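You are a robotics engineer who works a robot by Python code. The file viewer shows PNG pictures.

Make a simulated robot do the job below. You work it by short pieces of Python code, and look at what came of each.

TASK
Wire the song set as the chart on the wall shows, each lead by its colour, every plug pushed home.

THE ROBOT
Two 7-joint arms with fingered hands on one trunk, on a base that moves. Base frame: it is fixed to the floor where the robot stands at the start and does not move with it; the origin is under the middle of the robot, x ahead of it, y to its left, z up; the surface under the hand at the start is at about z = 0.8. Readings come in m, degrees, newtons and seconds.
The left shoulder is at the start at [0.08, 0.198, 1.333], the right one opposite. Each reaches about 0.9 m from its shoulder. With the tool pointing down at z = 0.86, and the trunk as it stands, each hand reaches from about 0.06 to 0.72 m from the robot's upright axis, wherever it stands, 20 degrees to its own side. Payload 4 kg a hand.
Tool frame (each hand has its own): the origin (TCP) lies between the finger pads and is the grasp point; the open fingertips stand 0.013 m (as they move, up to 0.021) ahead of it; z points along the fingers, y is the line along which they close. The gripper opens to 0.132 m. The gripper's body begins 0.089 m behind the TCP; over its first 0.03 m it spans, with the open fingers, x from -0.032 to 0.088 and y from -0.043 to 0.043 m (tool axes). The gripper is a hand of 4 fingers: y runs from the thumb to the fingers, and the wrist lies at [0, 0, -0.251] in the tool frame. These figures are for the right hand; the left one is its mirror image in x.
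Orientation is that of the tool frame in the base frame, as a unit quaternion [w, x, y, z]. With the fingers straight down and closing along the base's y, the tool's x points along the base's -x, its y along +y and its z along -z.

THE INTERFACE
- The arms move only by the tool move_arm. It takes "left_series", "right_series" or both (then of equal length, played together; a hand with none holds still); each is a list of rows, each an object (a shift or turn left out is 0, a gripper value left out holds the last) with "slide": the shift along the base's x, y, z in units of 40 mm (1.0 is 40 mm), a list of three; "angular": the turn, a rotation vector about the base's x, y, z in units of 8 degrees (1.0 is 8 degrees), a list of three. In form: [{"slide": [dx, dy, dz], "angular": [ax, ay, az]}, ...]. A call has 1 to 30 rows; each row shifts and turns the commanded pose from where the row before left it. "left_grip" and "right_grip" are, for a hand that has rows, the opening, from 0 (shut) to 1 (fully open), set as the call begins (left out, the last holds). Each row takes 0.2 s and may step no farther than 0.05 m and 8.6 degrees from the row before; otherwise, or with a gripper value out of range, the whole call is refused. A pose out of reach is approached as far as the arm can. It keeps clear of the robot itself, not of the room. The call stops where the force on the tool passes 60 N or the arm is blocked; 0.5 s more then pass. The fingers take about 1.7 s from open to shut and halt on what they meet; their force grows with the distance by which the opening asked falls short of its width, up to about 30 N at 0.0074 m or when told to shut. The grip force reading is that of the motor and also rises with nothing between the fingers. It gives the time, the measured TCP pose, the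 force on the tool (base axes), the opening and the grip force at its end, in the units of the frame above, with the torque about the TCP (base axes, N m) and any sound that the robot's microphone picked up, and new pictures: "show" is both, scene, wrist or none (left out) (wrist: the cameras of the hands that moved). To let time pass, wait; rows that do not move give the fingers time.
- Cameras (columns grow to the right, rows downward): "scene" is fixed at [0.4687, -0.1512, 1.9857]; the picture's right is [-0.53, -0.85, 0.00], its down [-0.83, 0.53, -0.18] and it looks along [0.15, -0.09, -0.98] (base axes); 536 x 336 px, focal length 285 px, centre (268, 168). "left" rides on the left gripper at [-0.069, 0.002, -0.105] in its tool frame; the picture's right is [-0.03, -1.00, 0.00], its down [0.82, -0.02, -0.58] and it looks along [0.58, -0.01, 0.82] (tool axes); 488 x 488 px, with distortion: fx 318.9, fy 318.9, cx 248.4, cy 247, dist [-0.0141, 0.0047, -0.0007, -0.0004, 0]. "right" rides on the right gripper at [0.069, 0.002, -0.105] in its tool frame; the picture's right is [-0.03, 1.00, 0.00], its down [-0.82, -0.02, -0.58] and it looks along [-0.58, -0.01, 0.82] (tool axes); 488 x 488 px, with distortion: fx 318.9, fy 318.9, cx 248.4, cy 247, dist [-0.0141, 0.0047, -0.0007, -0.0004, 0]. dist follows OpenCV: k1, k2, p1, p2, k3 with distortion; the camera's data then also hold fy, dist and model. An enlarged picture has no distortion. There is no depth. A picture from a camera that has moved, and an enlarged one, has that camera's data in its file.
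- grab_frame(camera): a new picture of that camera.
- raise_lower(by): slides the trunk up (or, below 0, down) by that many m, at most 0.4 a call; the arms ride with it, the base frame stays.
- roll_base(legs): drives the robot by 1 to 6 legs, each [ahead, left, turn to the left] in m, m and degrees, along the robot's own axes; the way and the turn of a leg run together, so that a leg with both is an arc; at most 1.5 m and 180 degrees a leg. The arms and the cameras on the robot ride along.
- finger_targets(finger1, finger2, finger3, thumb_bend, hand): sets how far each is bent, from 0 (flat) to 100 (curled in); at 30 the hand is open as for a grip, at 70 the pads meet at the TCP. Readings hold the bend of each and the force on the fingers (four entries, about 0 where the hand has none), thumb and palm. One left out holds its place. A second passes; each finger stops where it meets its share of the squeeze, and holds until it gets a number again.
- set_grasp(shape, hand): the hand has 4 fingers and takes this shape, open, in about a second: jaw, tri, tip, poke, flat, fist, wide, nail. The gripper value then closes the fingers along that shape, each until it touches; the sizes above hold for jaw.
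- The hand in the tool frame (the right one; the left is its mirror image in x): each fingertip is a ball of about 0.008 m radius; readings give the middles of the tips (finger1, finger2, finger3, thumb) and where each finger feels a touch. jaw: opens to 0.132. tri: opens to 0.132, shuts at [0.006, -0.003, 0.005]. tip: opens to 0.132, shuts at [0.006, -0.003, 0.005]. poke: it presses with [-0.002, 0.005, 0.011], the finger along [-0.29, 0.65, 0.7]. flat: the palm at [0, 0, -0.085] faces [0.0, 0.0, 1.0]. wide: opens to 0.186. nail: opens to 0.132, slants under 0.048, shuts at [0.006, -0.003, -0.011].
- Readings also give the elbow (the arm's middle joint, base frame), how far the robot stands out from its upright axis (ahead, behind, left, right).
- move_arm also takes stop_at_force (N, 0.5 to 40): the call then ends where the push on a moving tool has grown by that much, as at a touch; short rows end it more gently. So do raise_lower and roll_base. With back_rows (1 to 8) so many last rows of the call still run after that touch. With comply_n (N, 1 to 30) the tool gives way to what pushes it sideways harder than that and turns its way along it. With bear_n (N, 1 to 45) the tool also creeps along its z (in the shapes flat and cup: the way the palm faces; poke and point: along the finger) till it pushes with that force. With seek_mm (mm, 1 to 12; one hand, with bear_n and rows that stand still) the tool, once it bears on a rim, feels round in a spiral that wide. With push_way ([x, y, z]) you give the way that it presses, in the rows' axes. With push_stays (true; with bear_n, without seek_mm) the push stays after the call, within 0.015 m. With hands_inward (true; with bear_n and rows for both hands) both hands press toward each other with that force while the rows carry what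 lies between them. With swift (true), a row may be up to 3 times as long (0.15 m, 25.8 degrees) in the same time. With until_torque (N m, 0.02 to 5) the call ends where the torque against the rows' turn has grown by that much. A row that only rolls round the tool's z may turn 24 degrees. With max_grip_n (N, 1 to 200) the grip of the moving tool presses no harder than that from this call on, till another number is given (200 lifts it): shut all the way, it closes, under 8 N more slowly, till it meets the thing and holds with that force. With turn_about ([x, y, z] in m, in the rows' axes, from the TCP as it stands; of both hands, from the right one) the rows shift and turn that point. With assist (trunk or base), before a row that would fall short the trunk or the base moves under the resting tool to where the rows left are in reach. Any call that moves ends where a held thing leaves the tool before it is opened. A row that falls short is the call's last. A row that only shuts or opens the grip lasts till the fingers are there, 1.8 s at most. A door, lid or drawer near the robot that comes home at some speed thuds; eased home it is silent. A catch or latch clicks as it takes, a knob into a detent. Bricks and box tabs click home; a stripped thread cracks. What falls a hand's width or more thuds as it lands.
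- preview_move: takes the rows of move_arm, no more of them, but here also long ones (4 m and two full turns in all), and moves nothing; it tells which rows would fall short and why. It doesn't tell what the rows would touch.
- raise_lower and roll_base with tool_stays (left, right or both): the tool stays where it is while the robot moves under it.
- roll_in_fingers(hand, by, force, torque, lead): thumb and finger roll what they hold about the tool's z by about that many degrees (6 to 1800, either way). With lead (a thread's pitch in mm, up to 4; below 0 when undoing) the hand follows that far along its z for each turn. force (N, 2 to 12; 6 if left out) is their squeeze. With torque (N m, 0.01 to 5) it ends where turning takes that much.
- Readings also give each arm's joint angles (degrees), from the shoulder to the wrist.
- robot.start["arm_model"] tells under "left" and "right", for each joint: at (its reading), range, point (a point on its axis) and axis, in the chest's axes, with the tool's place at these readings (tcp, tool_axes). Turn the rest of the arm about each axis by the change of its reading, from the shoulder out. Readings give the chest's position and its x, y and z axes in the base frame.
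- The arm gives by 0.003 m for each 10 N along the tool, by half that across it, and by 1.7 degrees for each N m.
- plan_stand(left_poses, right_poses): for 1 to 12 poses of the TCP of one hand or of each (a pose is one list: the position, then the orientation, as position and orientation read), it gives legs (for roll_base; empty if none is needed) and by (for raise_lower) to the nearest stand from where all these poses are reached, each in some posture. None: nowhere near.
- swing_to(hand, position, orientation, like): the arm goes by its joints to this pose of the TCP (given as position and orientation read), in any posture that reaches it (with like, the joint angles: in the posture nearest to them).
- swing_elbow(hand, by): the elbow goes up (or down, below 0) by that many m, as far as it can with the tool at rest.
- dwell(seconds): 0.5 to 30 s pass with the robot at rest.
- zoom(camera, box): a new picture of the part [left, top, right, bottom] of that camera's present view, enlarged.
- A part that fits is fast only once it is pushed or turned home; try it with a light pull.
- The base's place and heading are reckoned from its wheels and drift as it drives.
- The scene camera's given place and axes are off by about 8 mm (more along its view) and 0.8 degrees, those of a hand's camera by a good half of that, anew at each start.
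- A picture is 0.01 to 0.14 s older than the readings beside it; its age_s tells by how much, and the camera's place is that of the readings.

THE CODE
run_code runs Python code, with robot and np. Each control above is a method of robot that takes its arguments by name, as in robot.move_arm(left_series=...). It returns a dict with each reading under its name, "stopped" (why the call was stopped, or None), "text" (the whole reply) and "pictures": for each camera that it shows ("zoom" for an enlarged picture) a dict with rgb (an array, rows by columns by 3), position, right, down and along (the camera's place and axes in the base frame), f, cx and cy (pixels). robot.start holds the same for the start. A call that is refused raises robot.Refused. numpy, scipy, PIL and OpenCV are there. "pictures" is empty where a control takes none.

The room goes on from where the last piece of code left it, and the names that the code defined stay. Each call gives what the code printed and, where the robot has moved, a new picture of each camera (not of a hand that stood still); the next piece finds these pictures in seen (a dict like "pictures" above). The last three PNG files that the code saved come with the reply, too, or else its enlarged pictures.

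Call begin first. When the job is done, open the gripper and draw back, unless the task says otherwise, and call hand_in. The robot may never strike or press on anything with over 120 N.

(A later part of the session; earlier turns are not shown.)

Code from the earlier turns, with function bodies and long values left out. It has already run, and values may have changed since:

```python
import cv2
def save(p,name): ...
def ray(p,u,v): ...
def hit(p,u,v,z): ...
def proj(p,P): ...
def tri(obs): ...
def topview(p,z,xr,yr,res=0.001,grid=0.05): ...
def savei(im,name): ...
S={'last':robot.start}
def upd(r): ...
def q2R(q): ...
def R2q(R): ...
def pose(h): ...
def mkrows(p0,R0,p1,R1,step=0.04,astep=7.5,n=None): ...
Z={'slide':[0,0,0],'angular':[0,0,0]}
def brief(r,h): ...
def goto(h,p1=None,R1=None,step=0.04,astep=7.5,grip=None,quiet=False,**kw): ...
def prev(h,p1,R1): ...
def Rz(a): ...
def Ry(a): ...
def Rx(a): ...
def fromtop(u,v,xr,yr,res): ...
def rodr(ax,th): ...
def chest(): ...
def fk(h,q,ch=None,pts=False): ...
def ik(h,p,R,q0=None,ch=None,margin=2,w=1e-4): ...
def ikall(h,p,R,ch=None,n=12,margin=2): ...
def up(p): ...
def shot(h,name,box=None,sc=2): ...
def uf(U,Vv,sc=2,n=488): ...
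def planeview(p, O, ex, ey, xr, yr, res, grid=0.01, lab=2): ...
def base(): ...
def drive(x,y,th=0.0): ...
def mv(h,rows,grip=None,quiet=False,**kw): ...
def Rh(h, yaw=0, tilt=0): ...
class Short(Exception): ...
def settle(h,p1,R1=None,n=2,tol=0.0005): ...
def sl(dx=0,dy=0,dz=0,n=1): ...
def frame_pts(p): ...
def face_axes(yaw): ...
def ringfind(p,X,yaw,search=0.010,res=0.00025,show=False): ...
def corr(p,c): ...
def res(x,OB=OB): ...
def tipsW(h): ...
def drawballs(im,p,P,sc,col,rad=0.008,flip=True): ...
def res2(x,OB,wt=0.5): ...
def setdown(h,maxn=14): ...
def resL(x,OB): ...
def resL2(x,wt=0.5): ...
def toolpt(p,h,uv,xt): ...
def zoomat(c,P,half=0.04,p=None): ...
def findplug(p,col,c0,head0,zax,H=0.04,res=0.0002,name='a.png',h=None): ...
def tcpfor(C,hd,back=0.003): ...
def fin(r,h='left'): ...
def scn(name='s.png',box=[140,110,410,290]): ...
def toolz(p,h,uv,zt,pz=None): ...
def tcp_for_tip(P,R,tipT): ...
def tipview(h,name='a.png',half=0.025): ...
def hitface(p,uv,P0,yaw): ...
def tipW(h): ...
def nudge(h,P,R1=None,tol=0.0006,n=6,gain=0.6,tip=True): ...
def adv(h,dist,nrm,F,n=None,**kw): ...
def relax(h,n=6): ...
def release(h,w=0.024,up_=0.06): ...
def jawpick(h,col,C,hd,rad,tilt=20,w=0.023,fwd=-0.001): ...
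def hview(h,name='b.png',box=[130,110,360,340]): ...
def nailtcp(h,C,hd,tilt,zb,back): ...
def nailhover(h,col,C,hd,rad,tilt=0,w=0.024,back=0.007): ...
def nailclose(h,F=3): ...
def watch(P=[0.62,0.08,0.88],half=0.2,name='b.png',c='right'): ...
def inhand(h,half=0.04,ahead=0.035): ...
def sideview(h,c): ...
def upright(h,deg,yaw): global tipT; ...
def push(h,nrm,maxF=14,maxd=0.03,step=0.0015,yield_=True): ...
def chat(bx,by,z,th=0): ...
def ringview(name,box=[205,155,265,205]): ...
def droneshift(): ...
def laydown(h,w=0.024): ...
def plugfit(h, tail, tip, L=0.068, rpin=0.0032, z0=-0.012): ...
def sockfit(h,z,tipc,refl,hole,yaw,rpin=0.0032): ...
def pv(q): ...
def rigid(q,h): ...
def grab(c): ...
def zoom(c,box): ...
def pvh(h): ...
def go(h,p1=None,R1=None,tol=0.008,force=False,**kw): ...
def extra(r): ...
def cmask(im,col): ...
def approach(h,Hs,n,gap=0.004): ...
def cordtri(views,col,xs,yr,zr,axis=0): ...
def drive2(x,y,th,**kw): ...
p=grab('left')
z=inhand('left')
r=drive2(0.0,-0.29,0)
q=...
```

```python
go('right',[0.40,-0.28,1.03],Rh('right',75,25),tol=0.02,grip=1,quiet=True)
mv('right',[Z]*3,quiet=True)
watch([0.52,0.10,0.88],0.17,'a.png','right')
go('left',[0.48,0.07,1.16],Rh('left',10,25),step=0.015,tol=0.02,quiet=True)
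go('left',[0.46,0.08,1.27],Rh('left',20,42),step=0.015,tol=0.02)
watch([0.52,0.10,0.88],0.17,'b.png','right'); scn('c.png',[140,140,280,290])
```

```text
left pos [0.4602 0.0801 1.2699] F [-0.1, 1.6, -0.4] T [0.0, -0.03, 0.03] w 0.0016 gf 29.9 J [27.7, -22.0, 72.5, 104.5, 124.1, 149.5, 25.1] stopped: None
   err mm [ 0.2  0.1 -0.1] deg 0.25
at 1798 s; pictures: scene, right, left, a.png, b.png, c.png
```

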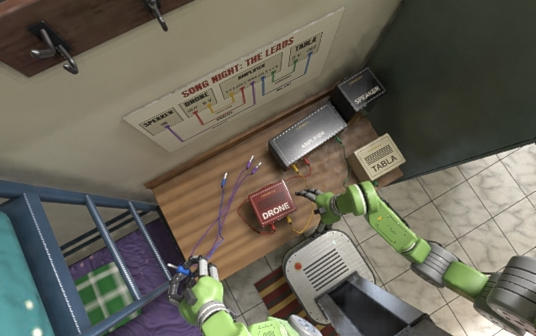

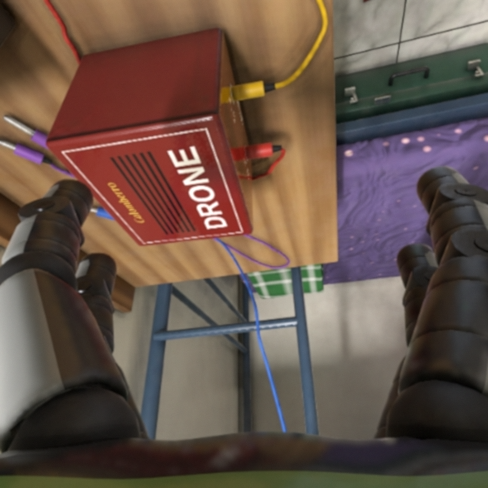

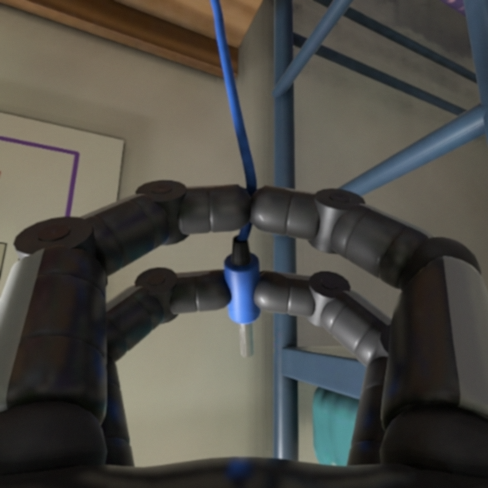

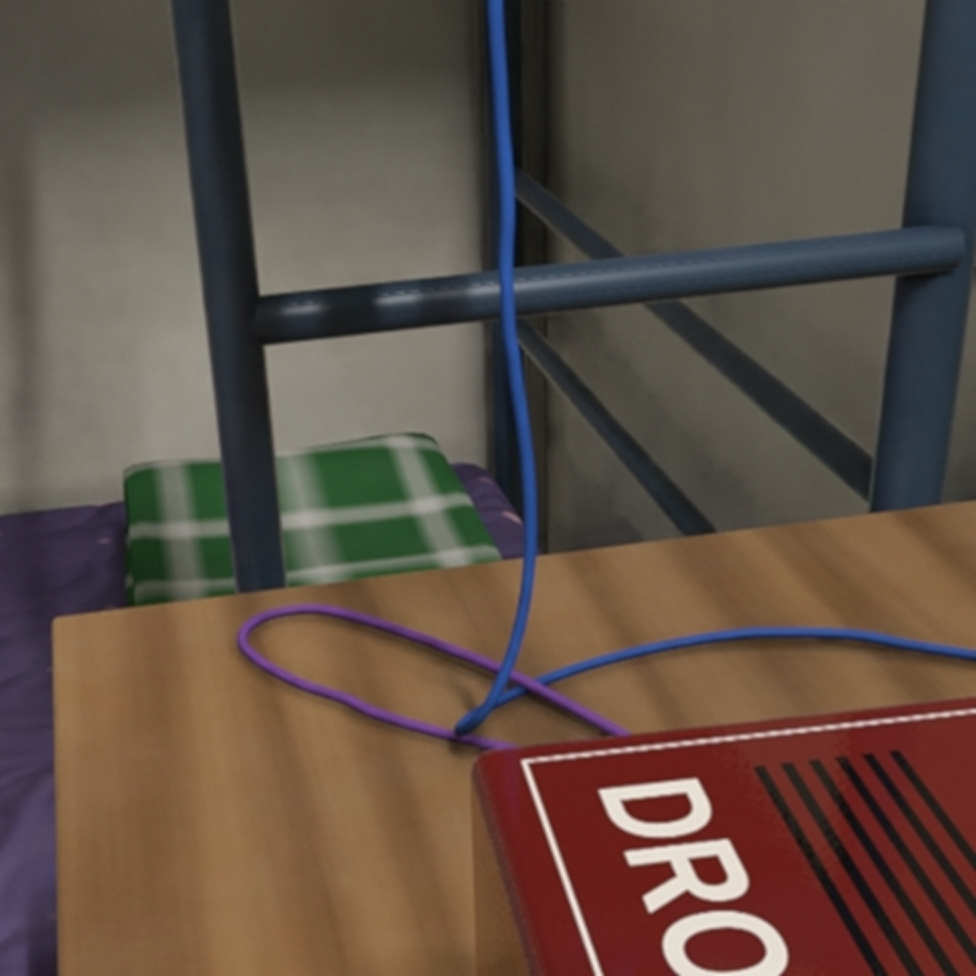

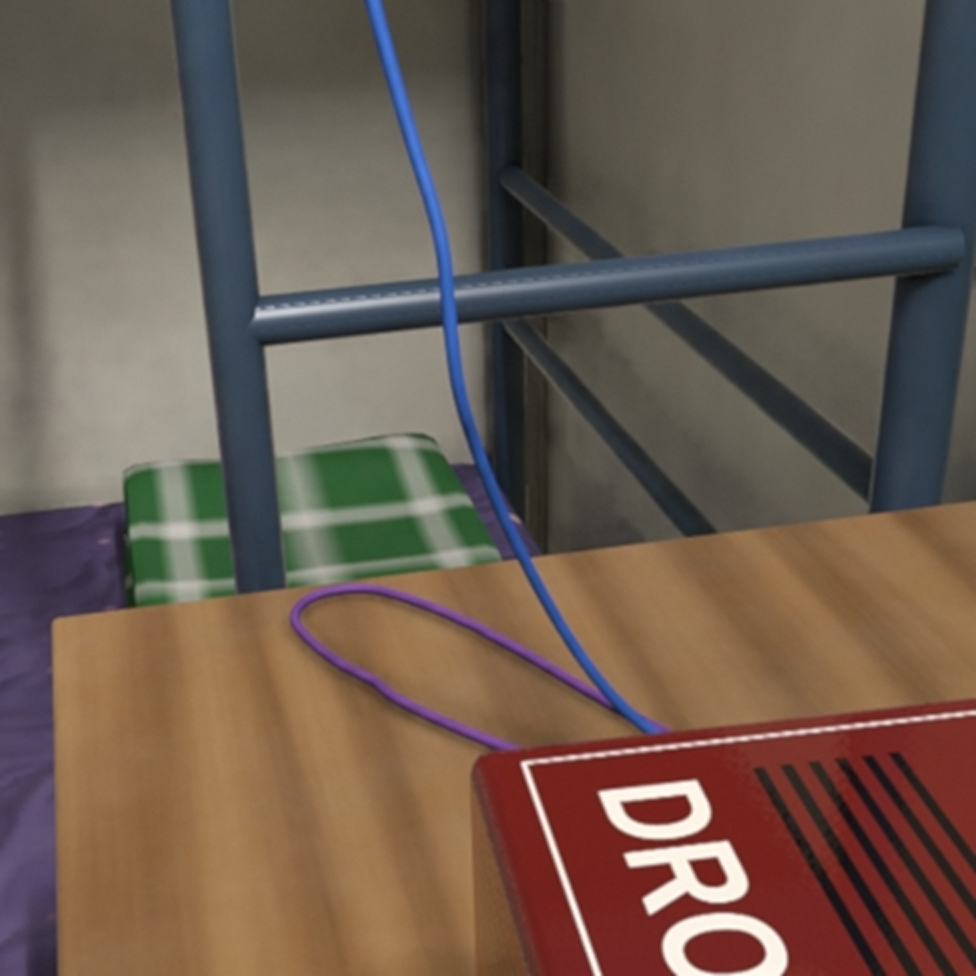

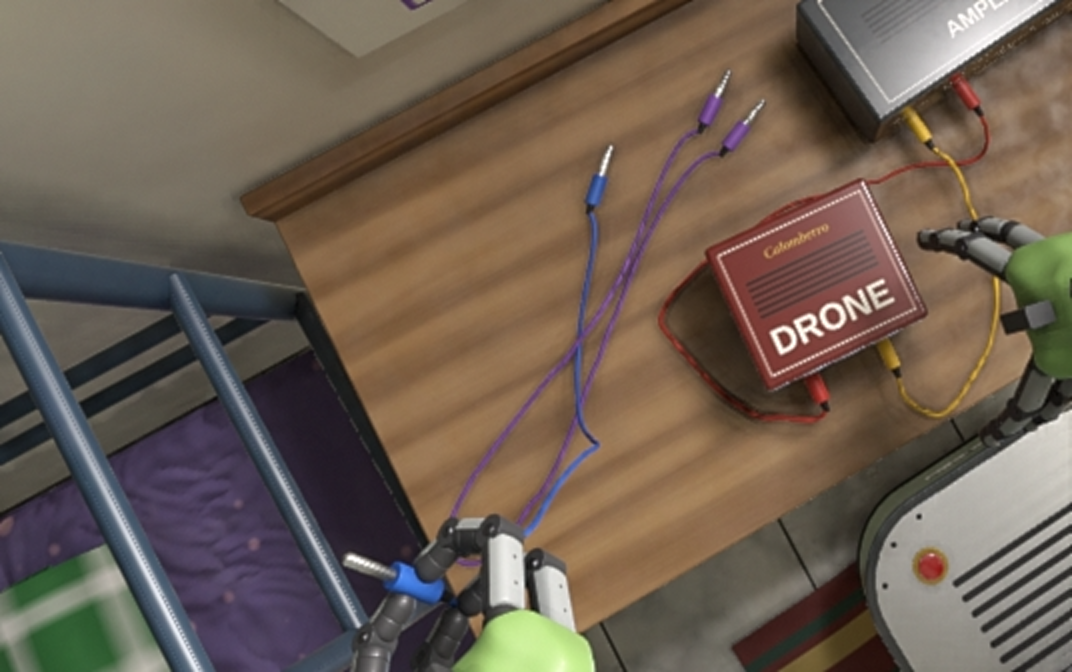

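```python
import inspect
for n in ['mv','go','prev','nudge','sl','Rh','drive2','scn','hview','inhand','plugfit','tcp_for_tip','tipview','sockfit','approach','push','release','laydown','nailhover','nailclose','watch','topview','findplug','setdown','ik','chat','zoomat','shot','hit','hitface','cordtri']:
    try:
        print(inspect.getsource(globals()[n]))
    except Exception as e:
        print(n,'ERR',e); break
scn('s.png',[120,60,420,300])
watch([0.58,0.0,0.9],0.25,'b.png','right')
```

```text
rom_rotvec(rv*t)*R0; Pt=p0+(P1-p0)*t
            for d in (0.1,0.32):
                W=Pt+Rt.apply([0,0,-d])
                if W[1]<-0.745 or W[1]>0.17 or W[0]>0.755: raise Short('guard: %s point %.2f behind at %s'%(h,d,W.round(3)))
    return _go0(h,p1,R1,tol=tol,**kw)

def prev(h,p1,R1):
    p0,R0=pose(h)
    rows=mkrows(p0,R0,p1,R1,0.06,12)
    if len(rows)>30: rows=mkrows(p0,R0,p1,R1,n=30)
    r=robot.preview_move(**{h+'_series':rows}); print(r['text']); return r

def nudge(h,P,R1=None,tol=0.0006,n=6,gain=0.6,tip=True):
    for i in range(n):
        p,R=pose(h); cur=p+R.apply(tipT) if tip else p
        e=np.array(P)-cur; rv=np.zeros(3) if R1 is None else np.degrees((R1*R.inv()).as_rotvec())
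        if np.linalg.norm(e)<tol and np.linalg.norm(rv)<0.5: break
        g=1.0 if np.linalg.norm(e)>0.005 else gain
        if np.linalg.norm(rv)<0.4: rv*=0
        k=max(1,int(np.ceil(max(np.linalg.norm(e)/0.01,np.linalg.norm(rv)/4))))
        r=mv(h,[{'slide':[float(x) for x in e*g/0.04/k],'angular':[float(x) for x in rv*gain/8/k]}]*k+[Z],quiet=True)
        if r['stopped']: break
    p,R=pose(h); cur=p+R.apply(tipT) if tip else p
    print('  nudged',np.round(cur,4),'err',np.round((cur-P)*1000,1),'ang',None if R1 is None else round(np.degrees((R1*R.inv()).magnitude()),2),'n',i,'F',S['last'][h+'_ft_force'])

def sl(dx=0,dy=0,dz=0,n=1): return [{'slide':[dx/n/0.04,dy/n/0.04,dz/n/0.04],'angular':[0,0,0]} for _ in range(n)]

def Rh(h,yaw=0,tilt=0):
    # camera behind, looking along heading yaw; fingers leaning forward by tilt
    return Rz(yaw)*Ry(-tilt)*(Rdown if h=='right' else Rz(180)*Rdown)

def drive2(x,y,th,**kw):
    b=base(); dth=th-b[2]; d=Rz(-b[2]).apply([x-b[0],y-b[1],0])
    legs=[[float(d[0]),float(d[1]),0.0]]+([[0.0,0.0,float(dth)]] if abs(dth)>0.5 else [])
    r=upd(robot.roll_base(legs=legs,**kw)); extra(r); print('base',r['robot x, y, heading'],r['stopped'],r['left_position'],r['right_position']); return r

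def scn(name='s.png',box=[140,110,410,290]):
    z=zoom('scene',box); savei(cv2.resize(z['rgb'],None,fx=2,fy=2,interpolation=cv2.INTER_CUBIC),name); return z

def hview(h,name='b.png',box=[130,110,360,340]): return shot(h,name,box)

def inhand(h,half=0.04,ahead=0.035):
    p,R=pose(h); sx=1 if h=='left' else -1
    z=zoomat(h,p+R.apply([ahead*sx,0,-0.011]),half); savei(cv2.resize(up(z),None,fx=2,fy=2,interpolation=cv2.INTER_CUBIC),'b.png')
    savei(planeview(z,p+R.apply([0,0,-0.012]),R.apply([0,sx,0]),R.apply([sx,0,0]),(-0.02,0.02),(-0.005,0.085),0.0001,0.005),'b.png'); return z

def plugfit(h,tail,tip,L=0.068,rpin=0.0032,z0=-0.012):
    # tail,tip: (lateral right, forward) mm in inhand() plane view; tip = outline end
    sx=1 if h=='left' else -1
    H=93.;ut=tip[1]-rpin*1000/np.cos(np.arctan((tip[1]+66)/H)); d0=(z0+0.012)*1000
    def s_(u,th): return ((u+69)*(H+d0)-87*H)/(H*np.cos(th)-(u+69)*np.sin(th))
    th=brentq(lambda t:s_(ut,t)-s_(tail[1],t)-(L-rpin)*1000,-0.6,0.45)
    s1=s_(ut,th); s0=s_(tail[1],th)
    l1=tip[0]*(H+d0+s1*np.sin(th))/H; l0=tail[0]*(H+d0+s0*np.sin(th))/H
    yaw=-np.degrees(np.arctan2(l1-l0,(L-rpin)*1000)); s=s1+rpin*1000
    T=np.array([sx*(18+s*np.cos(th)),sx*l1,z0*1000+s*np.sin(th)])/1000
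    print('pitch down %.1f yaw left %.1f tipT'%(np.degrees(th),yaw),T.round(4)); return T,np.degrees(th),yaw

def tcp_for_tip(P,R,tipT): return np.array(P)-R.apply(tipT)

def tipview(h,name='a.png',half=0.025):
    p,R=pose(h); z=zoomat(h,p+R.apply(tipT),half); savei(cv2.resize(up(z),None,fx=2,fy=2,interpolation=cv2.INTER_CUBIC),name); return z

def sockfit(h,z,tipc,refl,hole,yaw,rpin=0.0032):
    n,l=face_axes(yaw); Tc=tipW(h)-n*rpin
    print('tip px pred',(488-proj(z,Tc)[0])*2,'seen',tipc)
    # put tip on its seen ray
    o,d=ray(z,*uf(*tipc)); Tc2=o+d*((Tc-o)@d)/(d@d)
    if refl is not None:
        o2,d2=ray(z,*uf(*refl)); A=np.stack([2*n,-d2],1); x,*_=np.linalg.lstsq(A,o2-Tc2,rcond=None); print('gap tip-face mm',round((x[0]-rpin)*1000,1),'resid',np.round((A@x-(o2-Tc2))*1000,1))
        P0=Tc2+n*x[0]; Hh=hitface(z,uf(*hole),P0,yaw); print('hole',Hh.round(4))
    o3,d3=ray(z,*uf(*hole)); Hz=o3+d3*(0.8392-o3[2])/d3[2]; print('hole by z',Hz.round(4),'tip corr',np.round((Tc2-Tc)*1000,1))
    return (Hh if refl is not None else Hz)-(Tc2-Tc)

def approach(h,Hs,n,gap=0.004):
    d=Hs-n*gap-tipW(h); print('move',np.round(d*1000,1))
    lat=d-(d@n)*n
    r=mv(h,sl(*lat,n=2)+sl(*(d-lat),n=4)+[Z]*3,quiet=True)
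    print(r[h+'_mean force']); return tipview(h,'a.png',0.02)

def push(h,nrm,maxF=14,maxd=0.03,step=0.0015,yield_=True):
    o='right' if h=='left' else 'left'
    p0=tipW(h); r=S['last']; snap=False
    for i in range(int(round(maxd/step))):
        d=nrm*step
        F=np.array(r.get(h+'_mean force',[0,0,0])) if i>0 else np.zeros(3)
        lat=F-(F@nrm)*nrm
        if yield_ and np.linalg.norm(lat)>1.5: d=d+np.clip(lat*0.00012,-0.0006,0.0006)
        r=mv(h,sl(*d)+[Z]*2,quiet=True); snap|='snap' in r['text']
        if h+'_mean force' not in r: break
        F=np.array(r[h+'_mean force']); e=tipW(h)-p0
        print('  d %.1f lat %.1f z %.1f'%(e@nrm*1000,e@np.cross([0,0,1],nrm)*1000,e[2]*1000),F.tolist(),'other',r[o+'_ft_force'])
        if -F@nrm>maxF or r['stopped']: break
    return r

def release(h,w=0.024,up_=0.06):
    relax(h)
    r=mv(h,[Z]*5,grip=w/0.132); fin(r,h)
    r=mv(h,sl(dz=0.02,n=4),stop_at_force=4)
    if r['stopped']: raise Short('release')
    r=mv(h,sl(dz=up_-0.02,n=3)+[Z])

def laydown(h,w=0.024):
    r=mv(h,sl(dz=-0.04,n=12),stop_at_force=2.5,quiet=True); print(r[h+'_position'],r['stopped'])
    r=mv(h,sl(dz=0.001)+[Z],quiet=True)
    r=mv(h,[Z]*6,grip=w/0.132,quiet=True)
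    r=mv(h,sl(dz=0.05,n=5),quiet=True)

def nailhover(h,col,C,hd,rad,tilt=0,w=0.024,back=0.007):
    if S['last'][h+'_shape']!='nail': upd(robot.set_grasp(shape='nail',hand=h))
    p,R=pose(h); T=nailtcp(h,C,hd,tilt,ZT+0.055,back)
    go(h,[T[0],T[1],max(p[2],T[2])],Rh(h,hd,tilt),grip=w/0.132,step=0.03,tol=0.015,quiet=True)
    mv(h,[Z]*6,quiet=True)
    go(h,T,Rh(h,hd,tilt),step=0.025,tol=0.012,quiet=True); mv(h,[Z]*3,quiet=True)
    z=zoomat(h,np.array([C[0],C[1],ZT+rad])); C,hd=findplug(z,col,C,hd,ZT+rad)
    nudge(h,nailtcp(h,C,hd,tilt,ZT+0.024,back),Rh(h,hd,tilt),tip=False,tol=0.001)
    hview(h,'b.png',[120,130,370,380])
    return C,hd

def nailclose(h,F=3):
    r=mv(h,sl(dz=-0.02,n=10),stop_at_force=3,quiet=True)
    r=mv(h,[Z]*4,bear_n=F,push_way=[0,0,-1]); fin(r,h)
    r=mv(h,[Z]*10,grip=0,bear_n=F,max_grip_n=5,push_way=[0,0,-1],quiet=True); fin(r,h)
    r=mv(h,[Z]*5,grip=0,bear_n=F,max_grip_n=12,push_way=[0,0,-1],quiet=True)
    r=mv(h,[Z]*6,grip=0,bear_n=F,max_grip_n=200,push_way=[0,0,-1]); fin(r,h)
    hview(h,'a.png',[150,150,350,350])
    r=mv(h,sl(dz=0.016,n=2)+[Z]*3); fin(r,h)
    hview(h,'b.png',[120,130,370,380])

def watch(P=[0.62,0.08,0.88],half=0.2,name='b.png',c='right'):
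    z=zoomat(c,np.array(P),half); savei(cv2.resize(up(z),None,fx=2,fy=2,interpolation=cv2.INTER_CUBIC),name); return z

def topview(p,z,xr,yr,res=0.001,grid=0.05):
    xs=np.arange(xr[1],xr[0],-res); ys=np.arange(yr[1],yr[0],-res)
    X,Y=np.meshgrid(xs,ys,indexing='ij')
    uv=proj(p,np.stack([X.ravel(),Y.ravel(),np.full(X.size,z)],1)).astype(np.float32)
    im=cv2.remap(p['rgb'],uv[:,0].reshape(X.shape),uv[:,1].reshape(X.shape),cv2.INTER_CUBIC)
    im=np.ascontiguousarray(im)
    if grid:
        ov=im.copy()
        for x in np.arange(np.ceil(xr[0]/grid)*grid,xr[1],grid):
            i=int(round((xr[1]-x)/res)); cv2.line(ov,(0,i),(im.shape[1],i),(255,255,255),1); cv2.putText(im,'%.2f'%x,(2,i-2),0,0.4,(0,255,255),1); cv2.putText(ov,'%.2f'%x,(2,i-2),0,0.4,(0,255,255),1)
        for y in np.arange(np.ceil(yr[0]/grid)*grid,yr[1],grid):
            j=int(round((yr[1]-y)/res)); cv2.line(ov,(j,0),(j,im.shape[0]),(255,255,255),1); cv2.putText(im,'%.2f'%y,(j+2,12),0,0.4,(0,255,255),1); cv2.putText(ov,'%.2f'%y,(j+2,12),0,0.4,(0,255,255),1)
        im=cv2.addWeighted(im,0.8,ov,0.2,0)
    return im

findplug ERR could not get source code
at 1798 s; pictures: s.png, b.png
```

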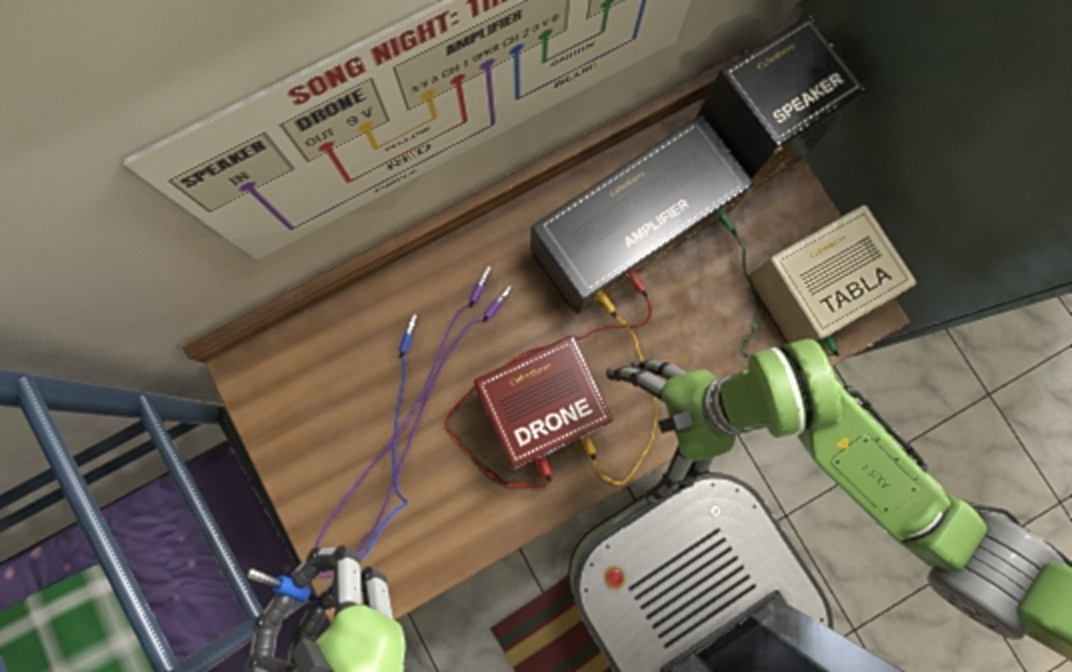

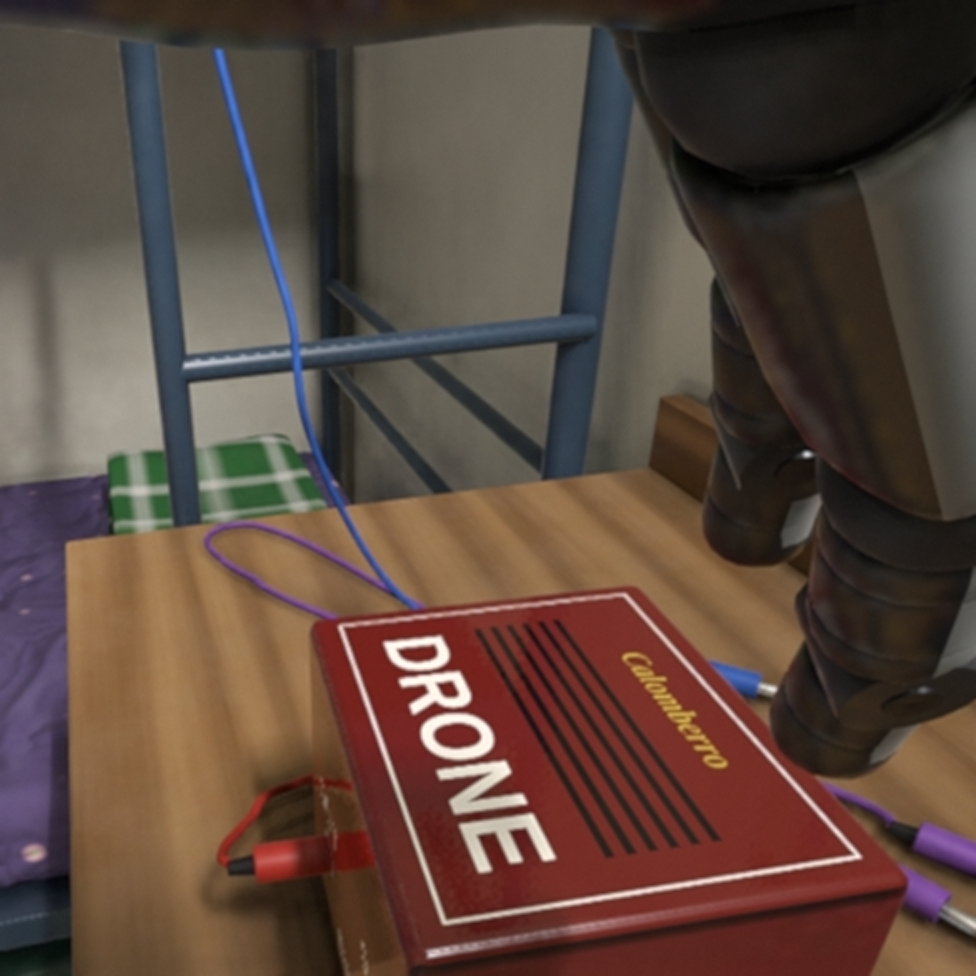

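```python
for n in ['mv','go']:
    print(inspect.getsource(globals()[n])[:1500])
go('left',[0.46,0.08,1.36],Rh('left',20,56),step=0.012)
scn('s.png',[140,100,340,280])
watch([0.58,0.0,0.9],0.2,'b.png','right')
```

```text
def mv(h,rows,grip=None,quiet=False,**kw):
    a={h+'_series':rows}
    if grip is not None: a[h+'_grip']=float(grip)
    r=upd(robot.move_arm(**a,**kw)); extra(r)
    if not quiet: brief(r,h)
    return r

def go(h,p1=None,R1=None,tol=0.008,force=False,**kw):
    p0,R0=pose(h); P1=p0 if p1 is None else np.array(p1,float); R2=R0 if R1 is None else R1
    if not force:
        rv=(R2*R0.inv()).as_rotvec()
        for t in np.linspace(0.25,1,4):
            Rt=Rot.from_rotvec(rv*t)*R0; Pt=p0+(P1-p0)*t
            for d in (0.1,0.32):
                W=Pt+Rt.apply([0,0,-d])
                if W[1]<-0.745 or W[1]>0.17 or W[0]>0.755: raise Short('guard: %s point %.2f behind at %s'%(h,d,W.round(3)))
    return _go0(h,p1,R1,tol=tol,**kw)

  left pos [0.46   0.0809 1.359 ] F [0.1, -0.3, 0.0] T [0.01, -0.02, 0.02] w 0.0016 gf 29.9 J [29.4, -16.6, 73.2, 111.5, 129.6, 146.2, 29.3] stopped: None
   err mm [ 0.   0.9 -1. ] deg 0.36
at 1802 s; pictures: scene, left, s.png, b.png
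```

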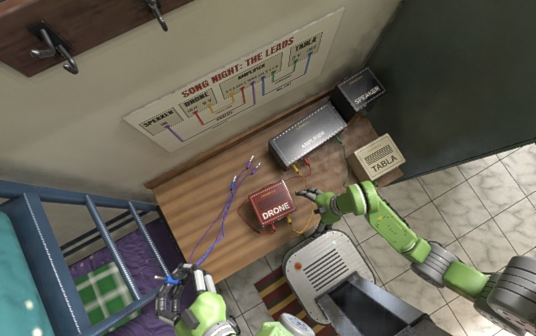

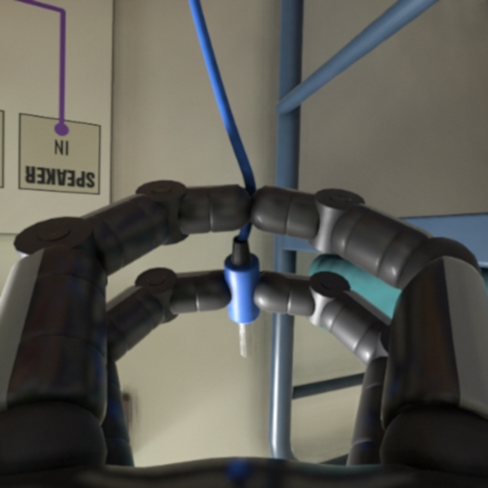

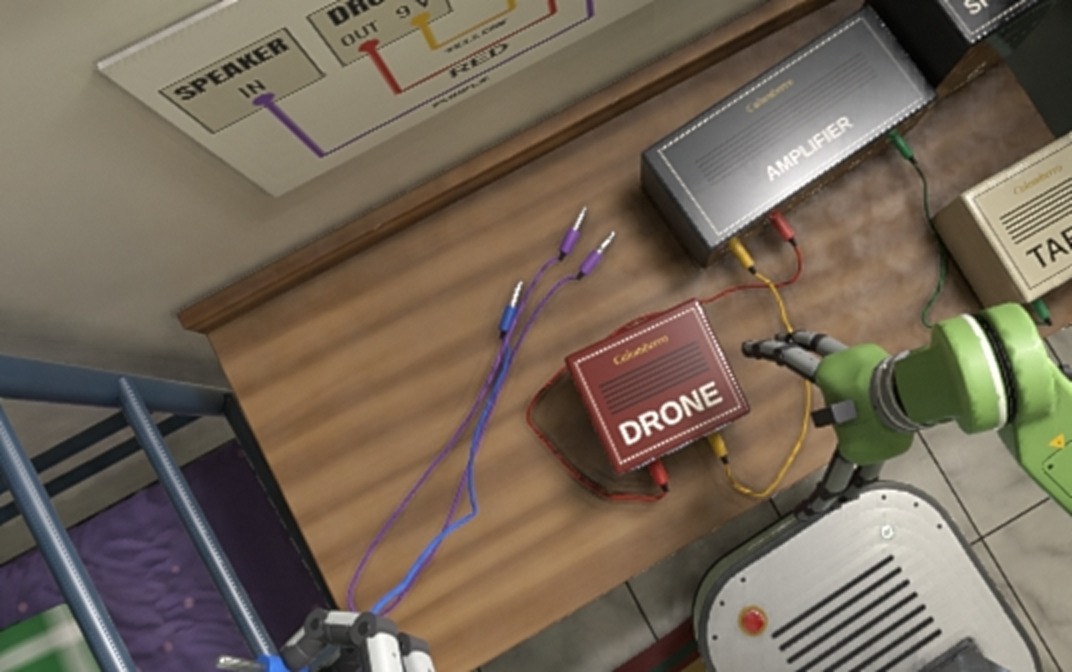

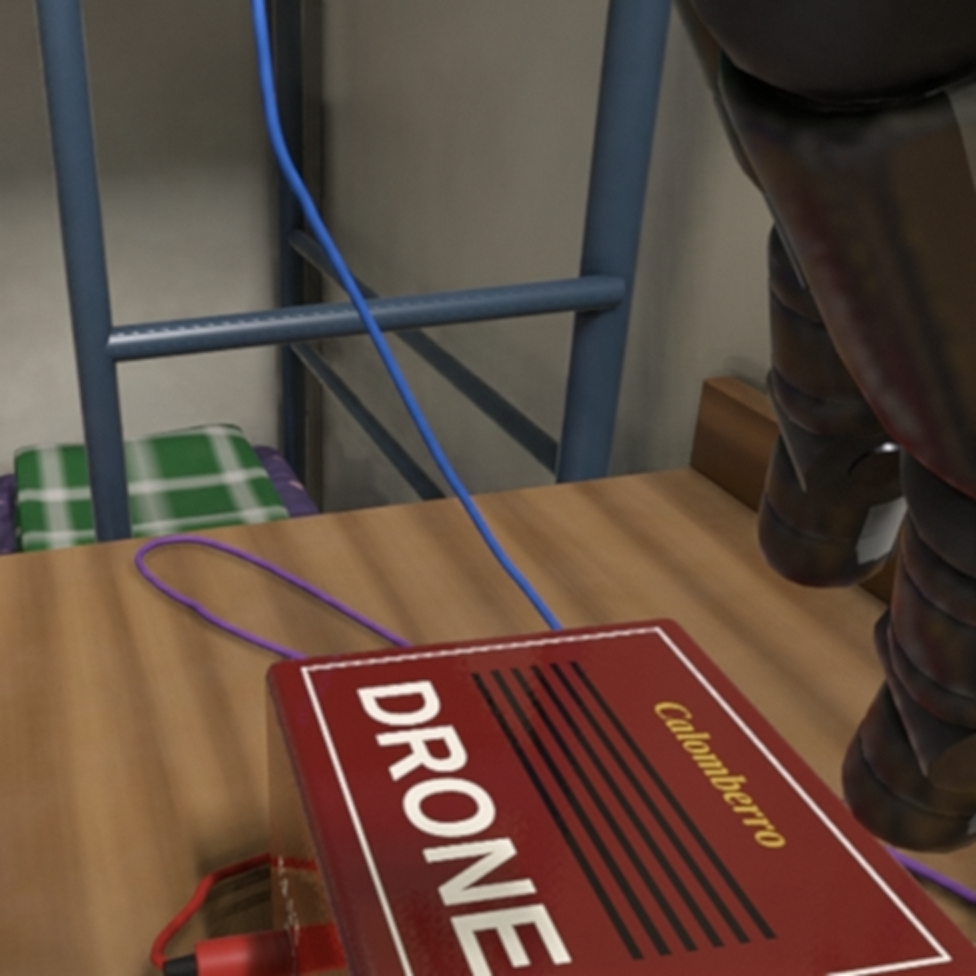

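```python
go('right',[0.47,-0.30,1.10],Rh('right',60,15),step=0.02)
watch([0.62,-0.08,0.82],0.13,'a.png','right')
go('left',[0.46,0.08,1.41],Rh('left',20,62),step=0.008)
scn('s.png',[190,130,290,230])
watch([0.60,-0.05,0.83],0.13,'b.png','right')
```

```text
right pos [ 0.47   -0.3003  1.0994] F [0.1, 0.4, -0.3] T [0.01, -0.01, -0.01] w 0.1309 gf 0.1 J [-20.4, -16.8, 70.4, 70.6, 130.9, 147.2, -4.5] stopped: None
   err mm [ 0.  -0.3 -0.6] deg 0.4
  left pos [0.4589 0.0794 1.4069] F [0.2, -0.2, 0.2] T [-0.01, 0.0, -0.01] w 0.0016 gf 29.5 J [30.1, -12.6, 75.9, 111.0, 130.1, 147.2, 29.5] stopped: None
   err mm [-1.1 -0.6 -3.1] deg 0.14
at 1808 s; pictures: scene, right, left, a.png, s.png, b.png
```

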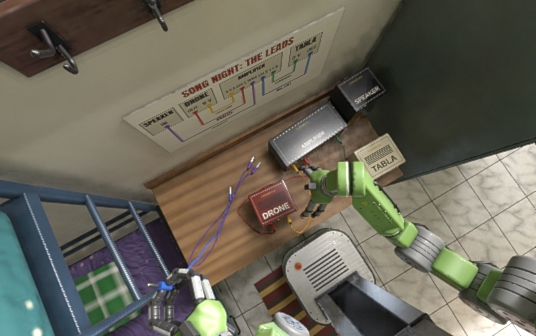

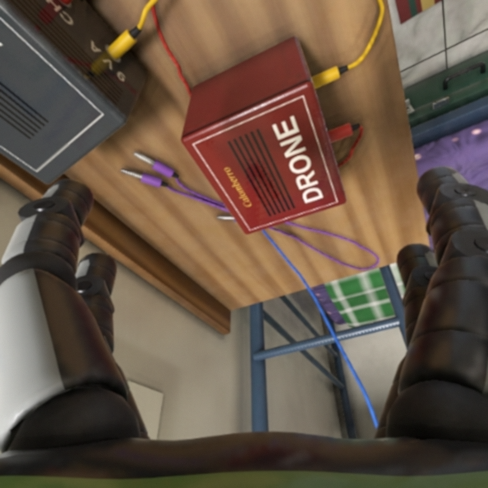

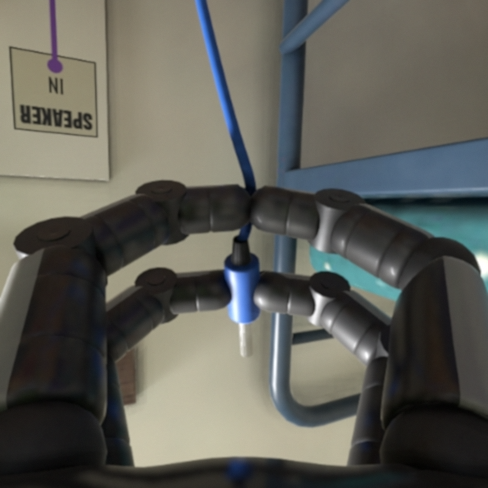

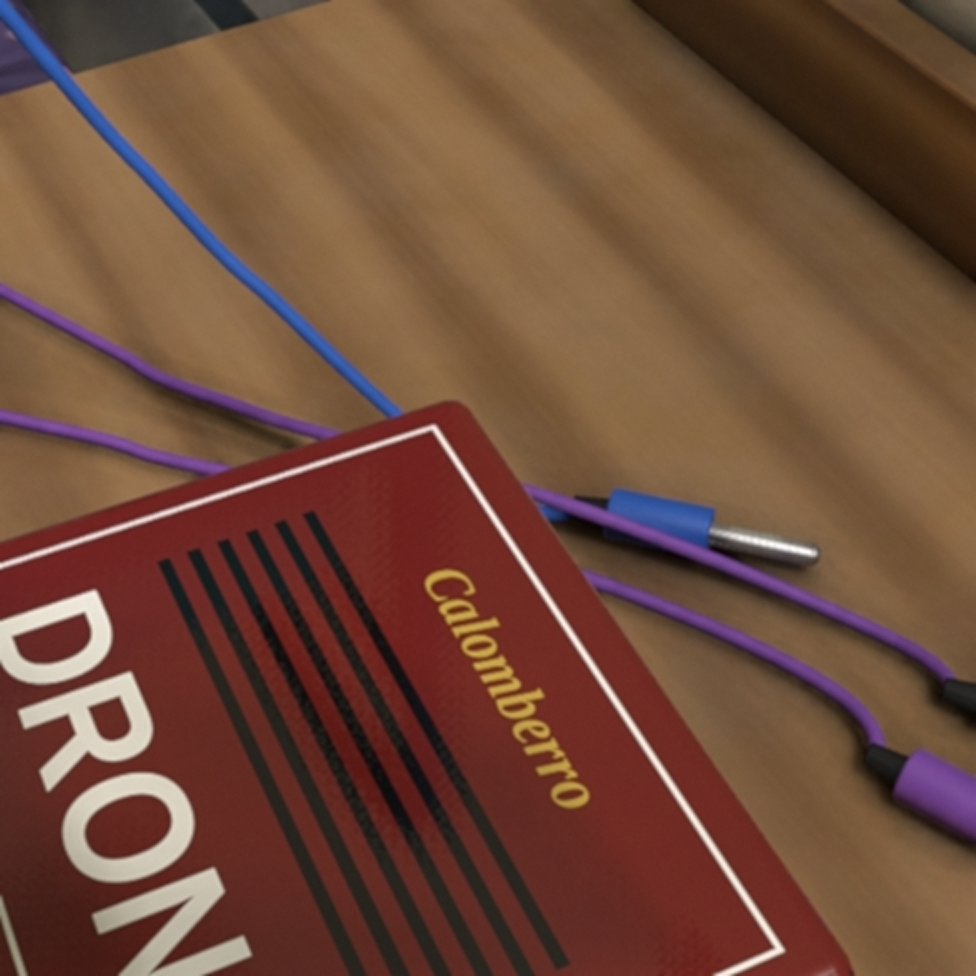

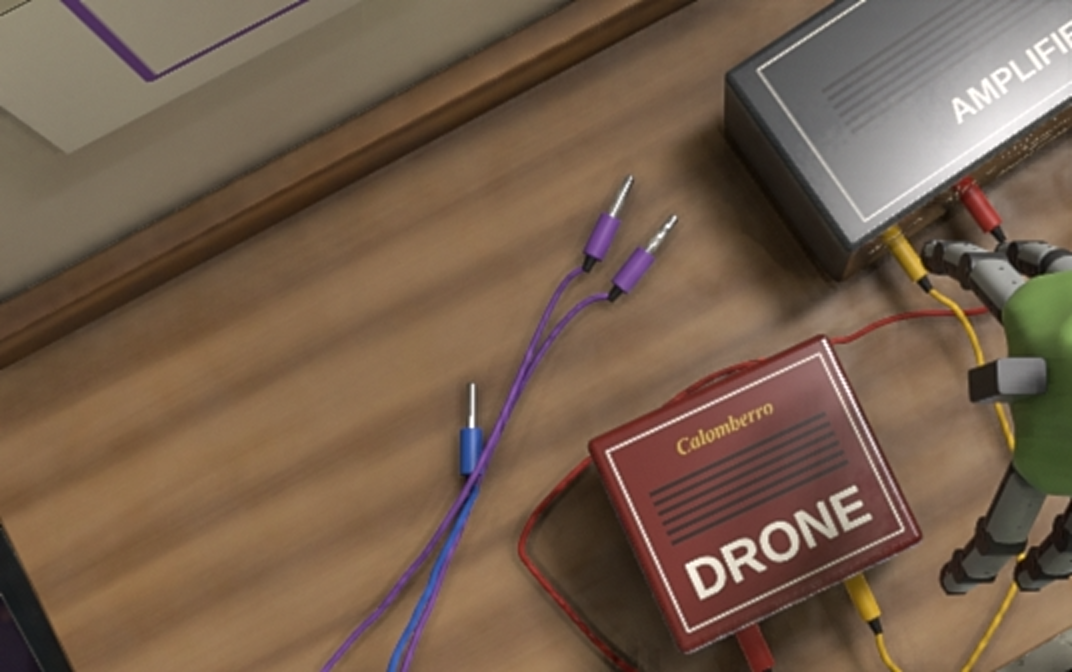

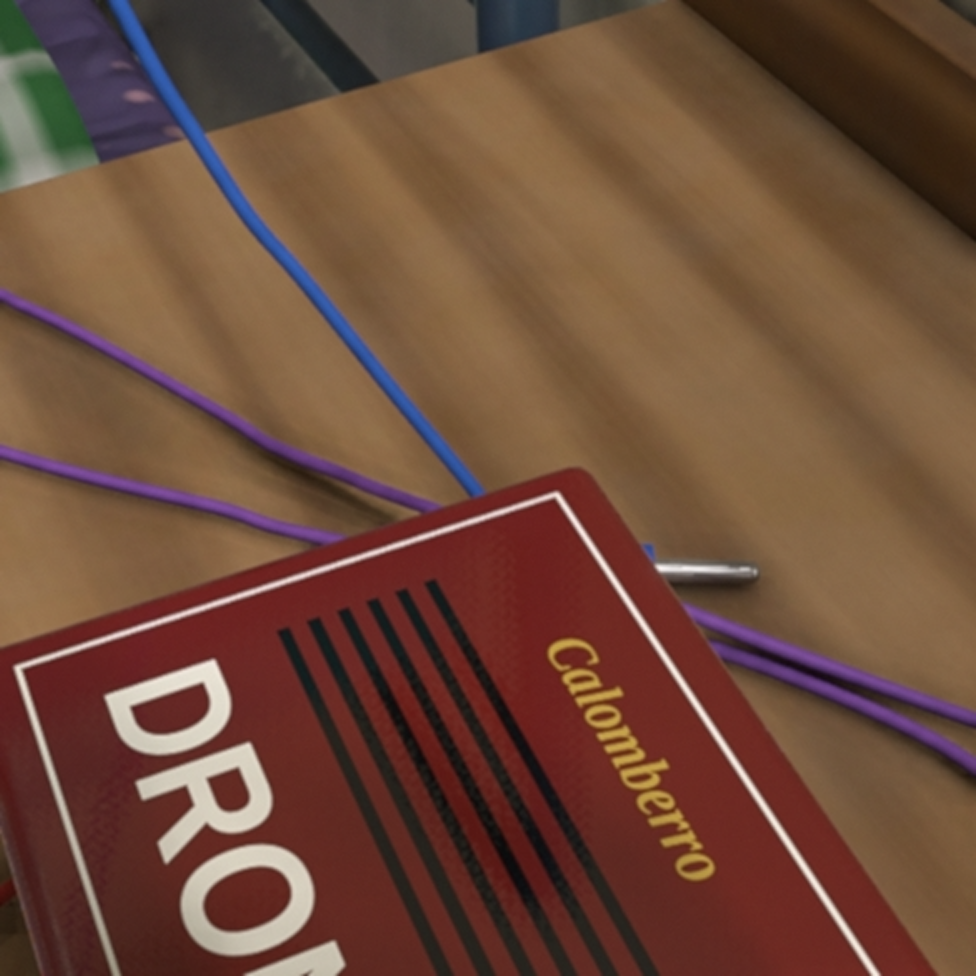

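```python
go('left',[0.46,0.08,1.46],Rh('left',20,68),step=0.006)
scn('s.png',[190,140,290,240])
go('left',[0.465,0.08,1.51],Rh('left',20,73),step=0.006)
scn('a.png',[180,150,280,250])
watch([0.56,-0.0,0.85],0.13,'b.png','right')
```

```text
left pos [0.4601 0.0822 1.4589] F [1.4, -0.5, -0.2] T [-0.01, -0.02, -0.01] w 0.0016 gf 30.0 J [31.1, -6.1, 78.7, 107.8, 131.2, 147.8, 29.9] stopped: None
   err mm [ 0.1  2.2 -1.1] deg 0.5
  left pos [0.4649 0.0792 1.5119] F [-0.4, -0.1, -0.5] T [0.02, -0.01, 0.02] w 0.0016 gf 30.0 J [29.8, 1.5, 80.5, 103.7, 130.7, 147.0, 31.7] stopped: None
   err mm [-0.1 -0.8  1.9] deg 0.36
at 1815 s; pictures: scene, left, s.png, a.png, b.png
```

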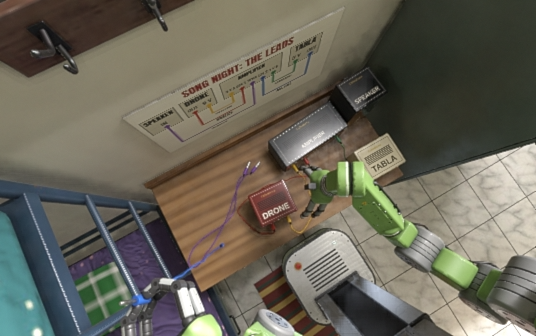

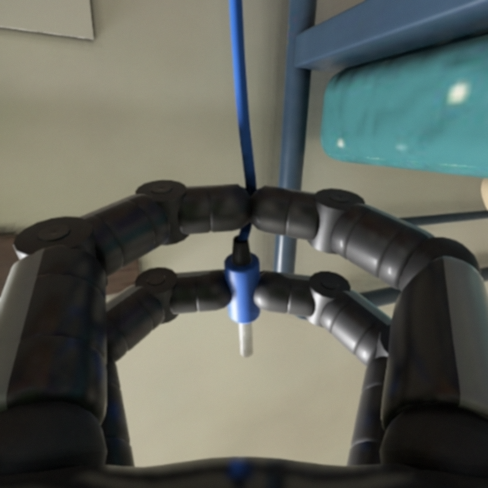

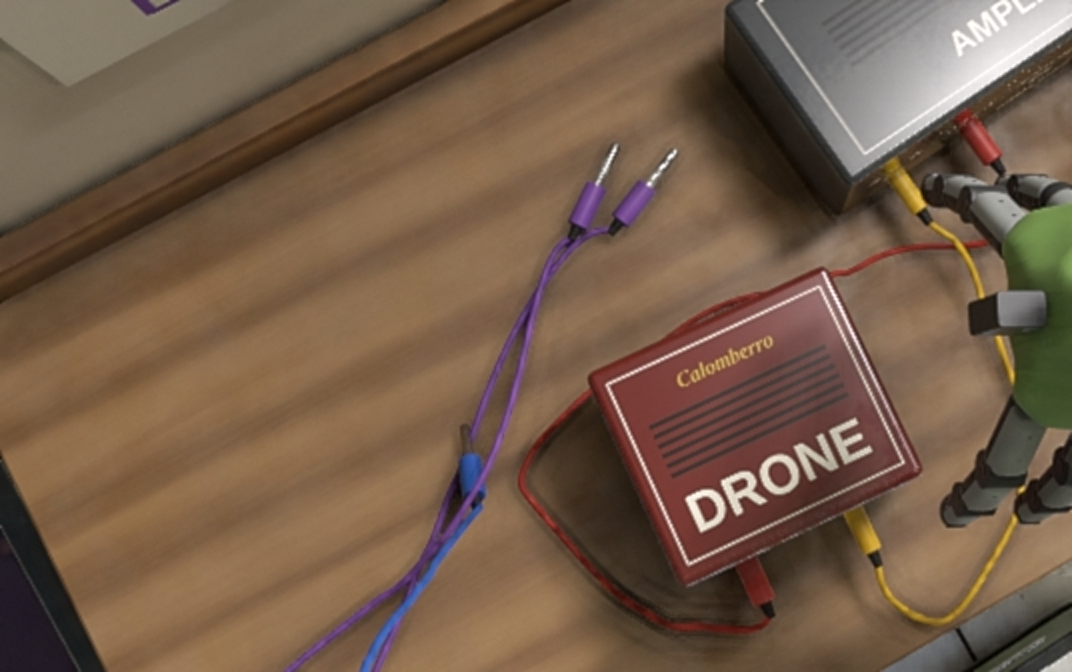

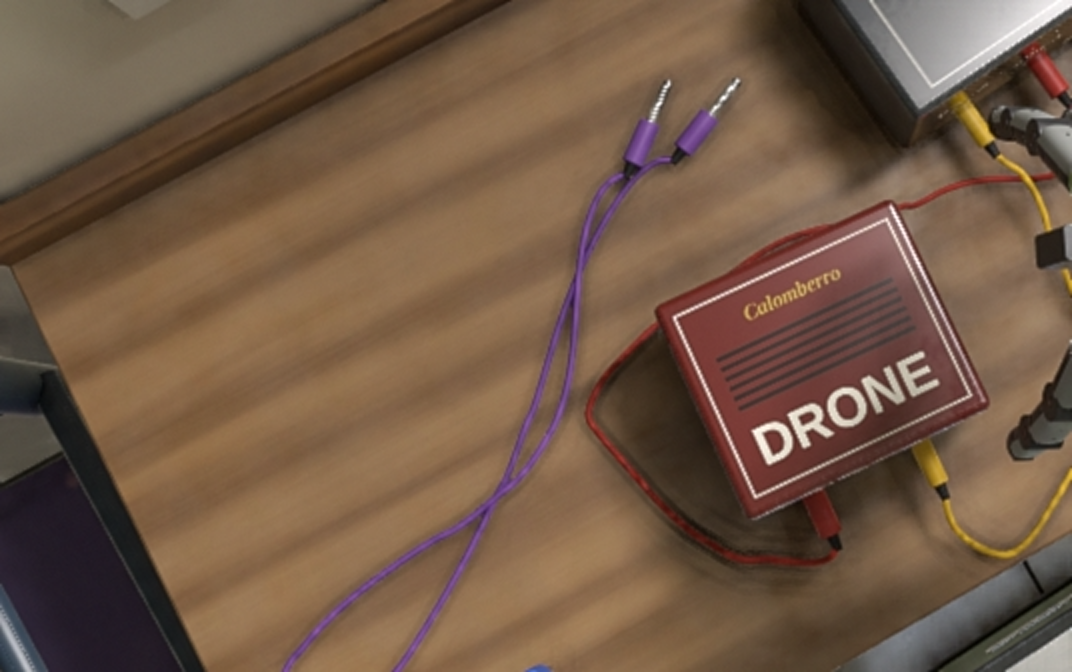

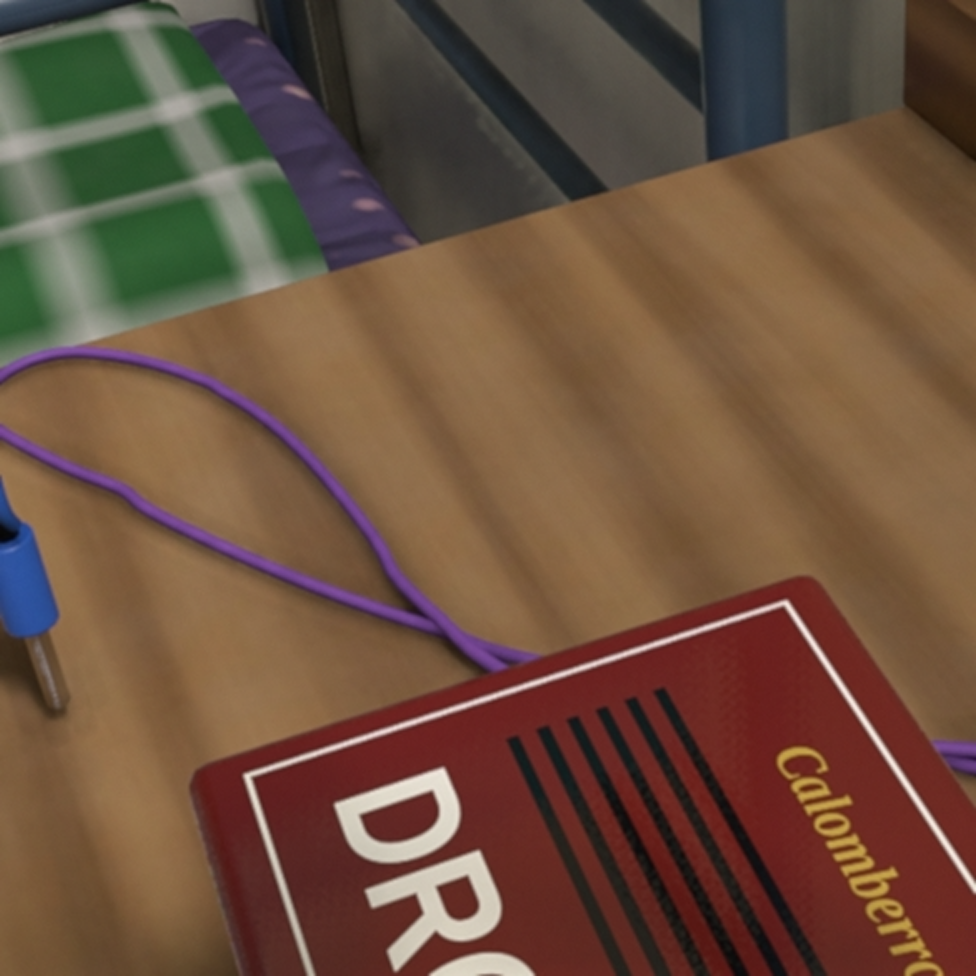

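```python
z=scn('s.png',[150,190,290,300])
zr=watch([0.44,0.05,0.85],0.13,'b.png','right')
sc=grab('scene')
print(hit(sc,222,245,0.81))
for P,yw,t in [([0.47,0.0,1.42],15,62),([0.48,-0.1,1.32],10,45),([0.49,-0.2,1.2],5,30),([0.50,-0.3,1.08],0,15),([0.50,-0.4,1.0],0,5)]:
    print(P,ik('left',np.array(P),Rh('left',yw,t)))
```

```text
[0.48149828 0.05800412 0.81      ]
[0.47, 0.0, 1.42] (array([ 11.90361873, -15.98082787,  81.91284667, 110.32281203,
       113.76019535, 151.65327774,  26.96999948]), np.float64(3.878312811280742e-08), np.float64(1.9662476767121387e-05))
[0.48, -0.1, 1.32] (array([ -9.33469909, -28.85102909,  86.81661074, 100.43187528,
       101.71045202, 151.82342802,  34.29063307]), np.float64(6.561950086008604e-08), np.float64(2.6173634018055462e-05))
[0.49, -0.2, 1.2] (array([-22.39527291, -21.88753218,  72.7626722 ,  91.20717247,
       102.12466847, 151.63842796,  44.82552318]), np.float64(4.9974306566987404e-08), np.float64(2.28570248138914e-05))
[0.5, -0.3, 1.08] (array([-30.19307547,  -2.0219408 ,  48.03600253,  79.5879973 ,
       112.33111283, 147.17390664,  56.70493041]), np.float64(4.3944677539495375e-08), np.float64(1.8847030784651335e-05))
[0.5, -0.4, 1.0] (array([-37.61094734,  17.26699439,  31.43650509,  59.57480778,
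       128.7957635 , 131.48937926,  78.72965518]), np.float64(1.1007730916643083e-07), np.float64(2.018723919551642e-05))
at 1821 s; pictures: s.png, b.png
```

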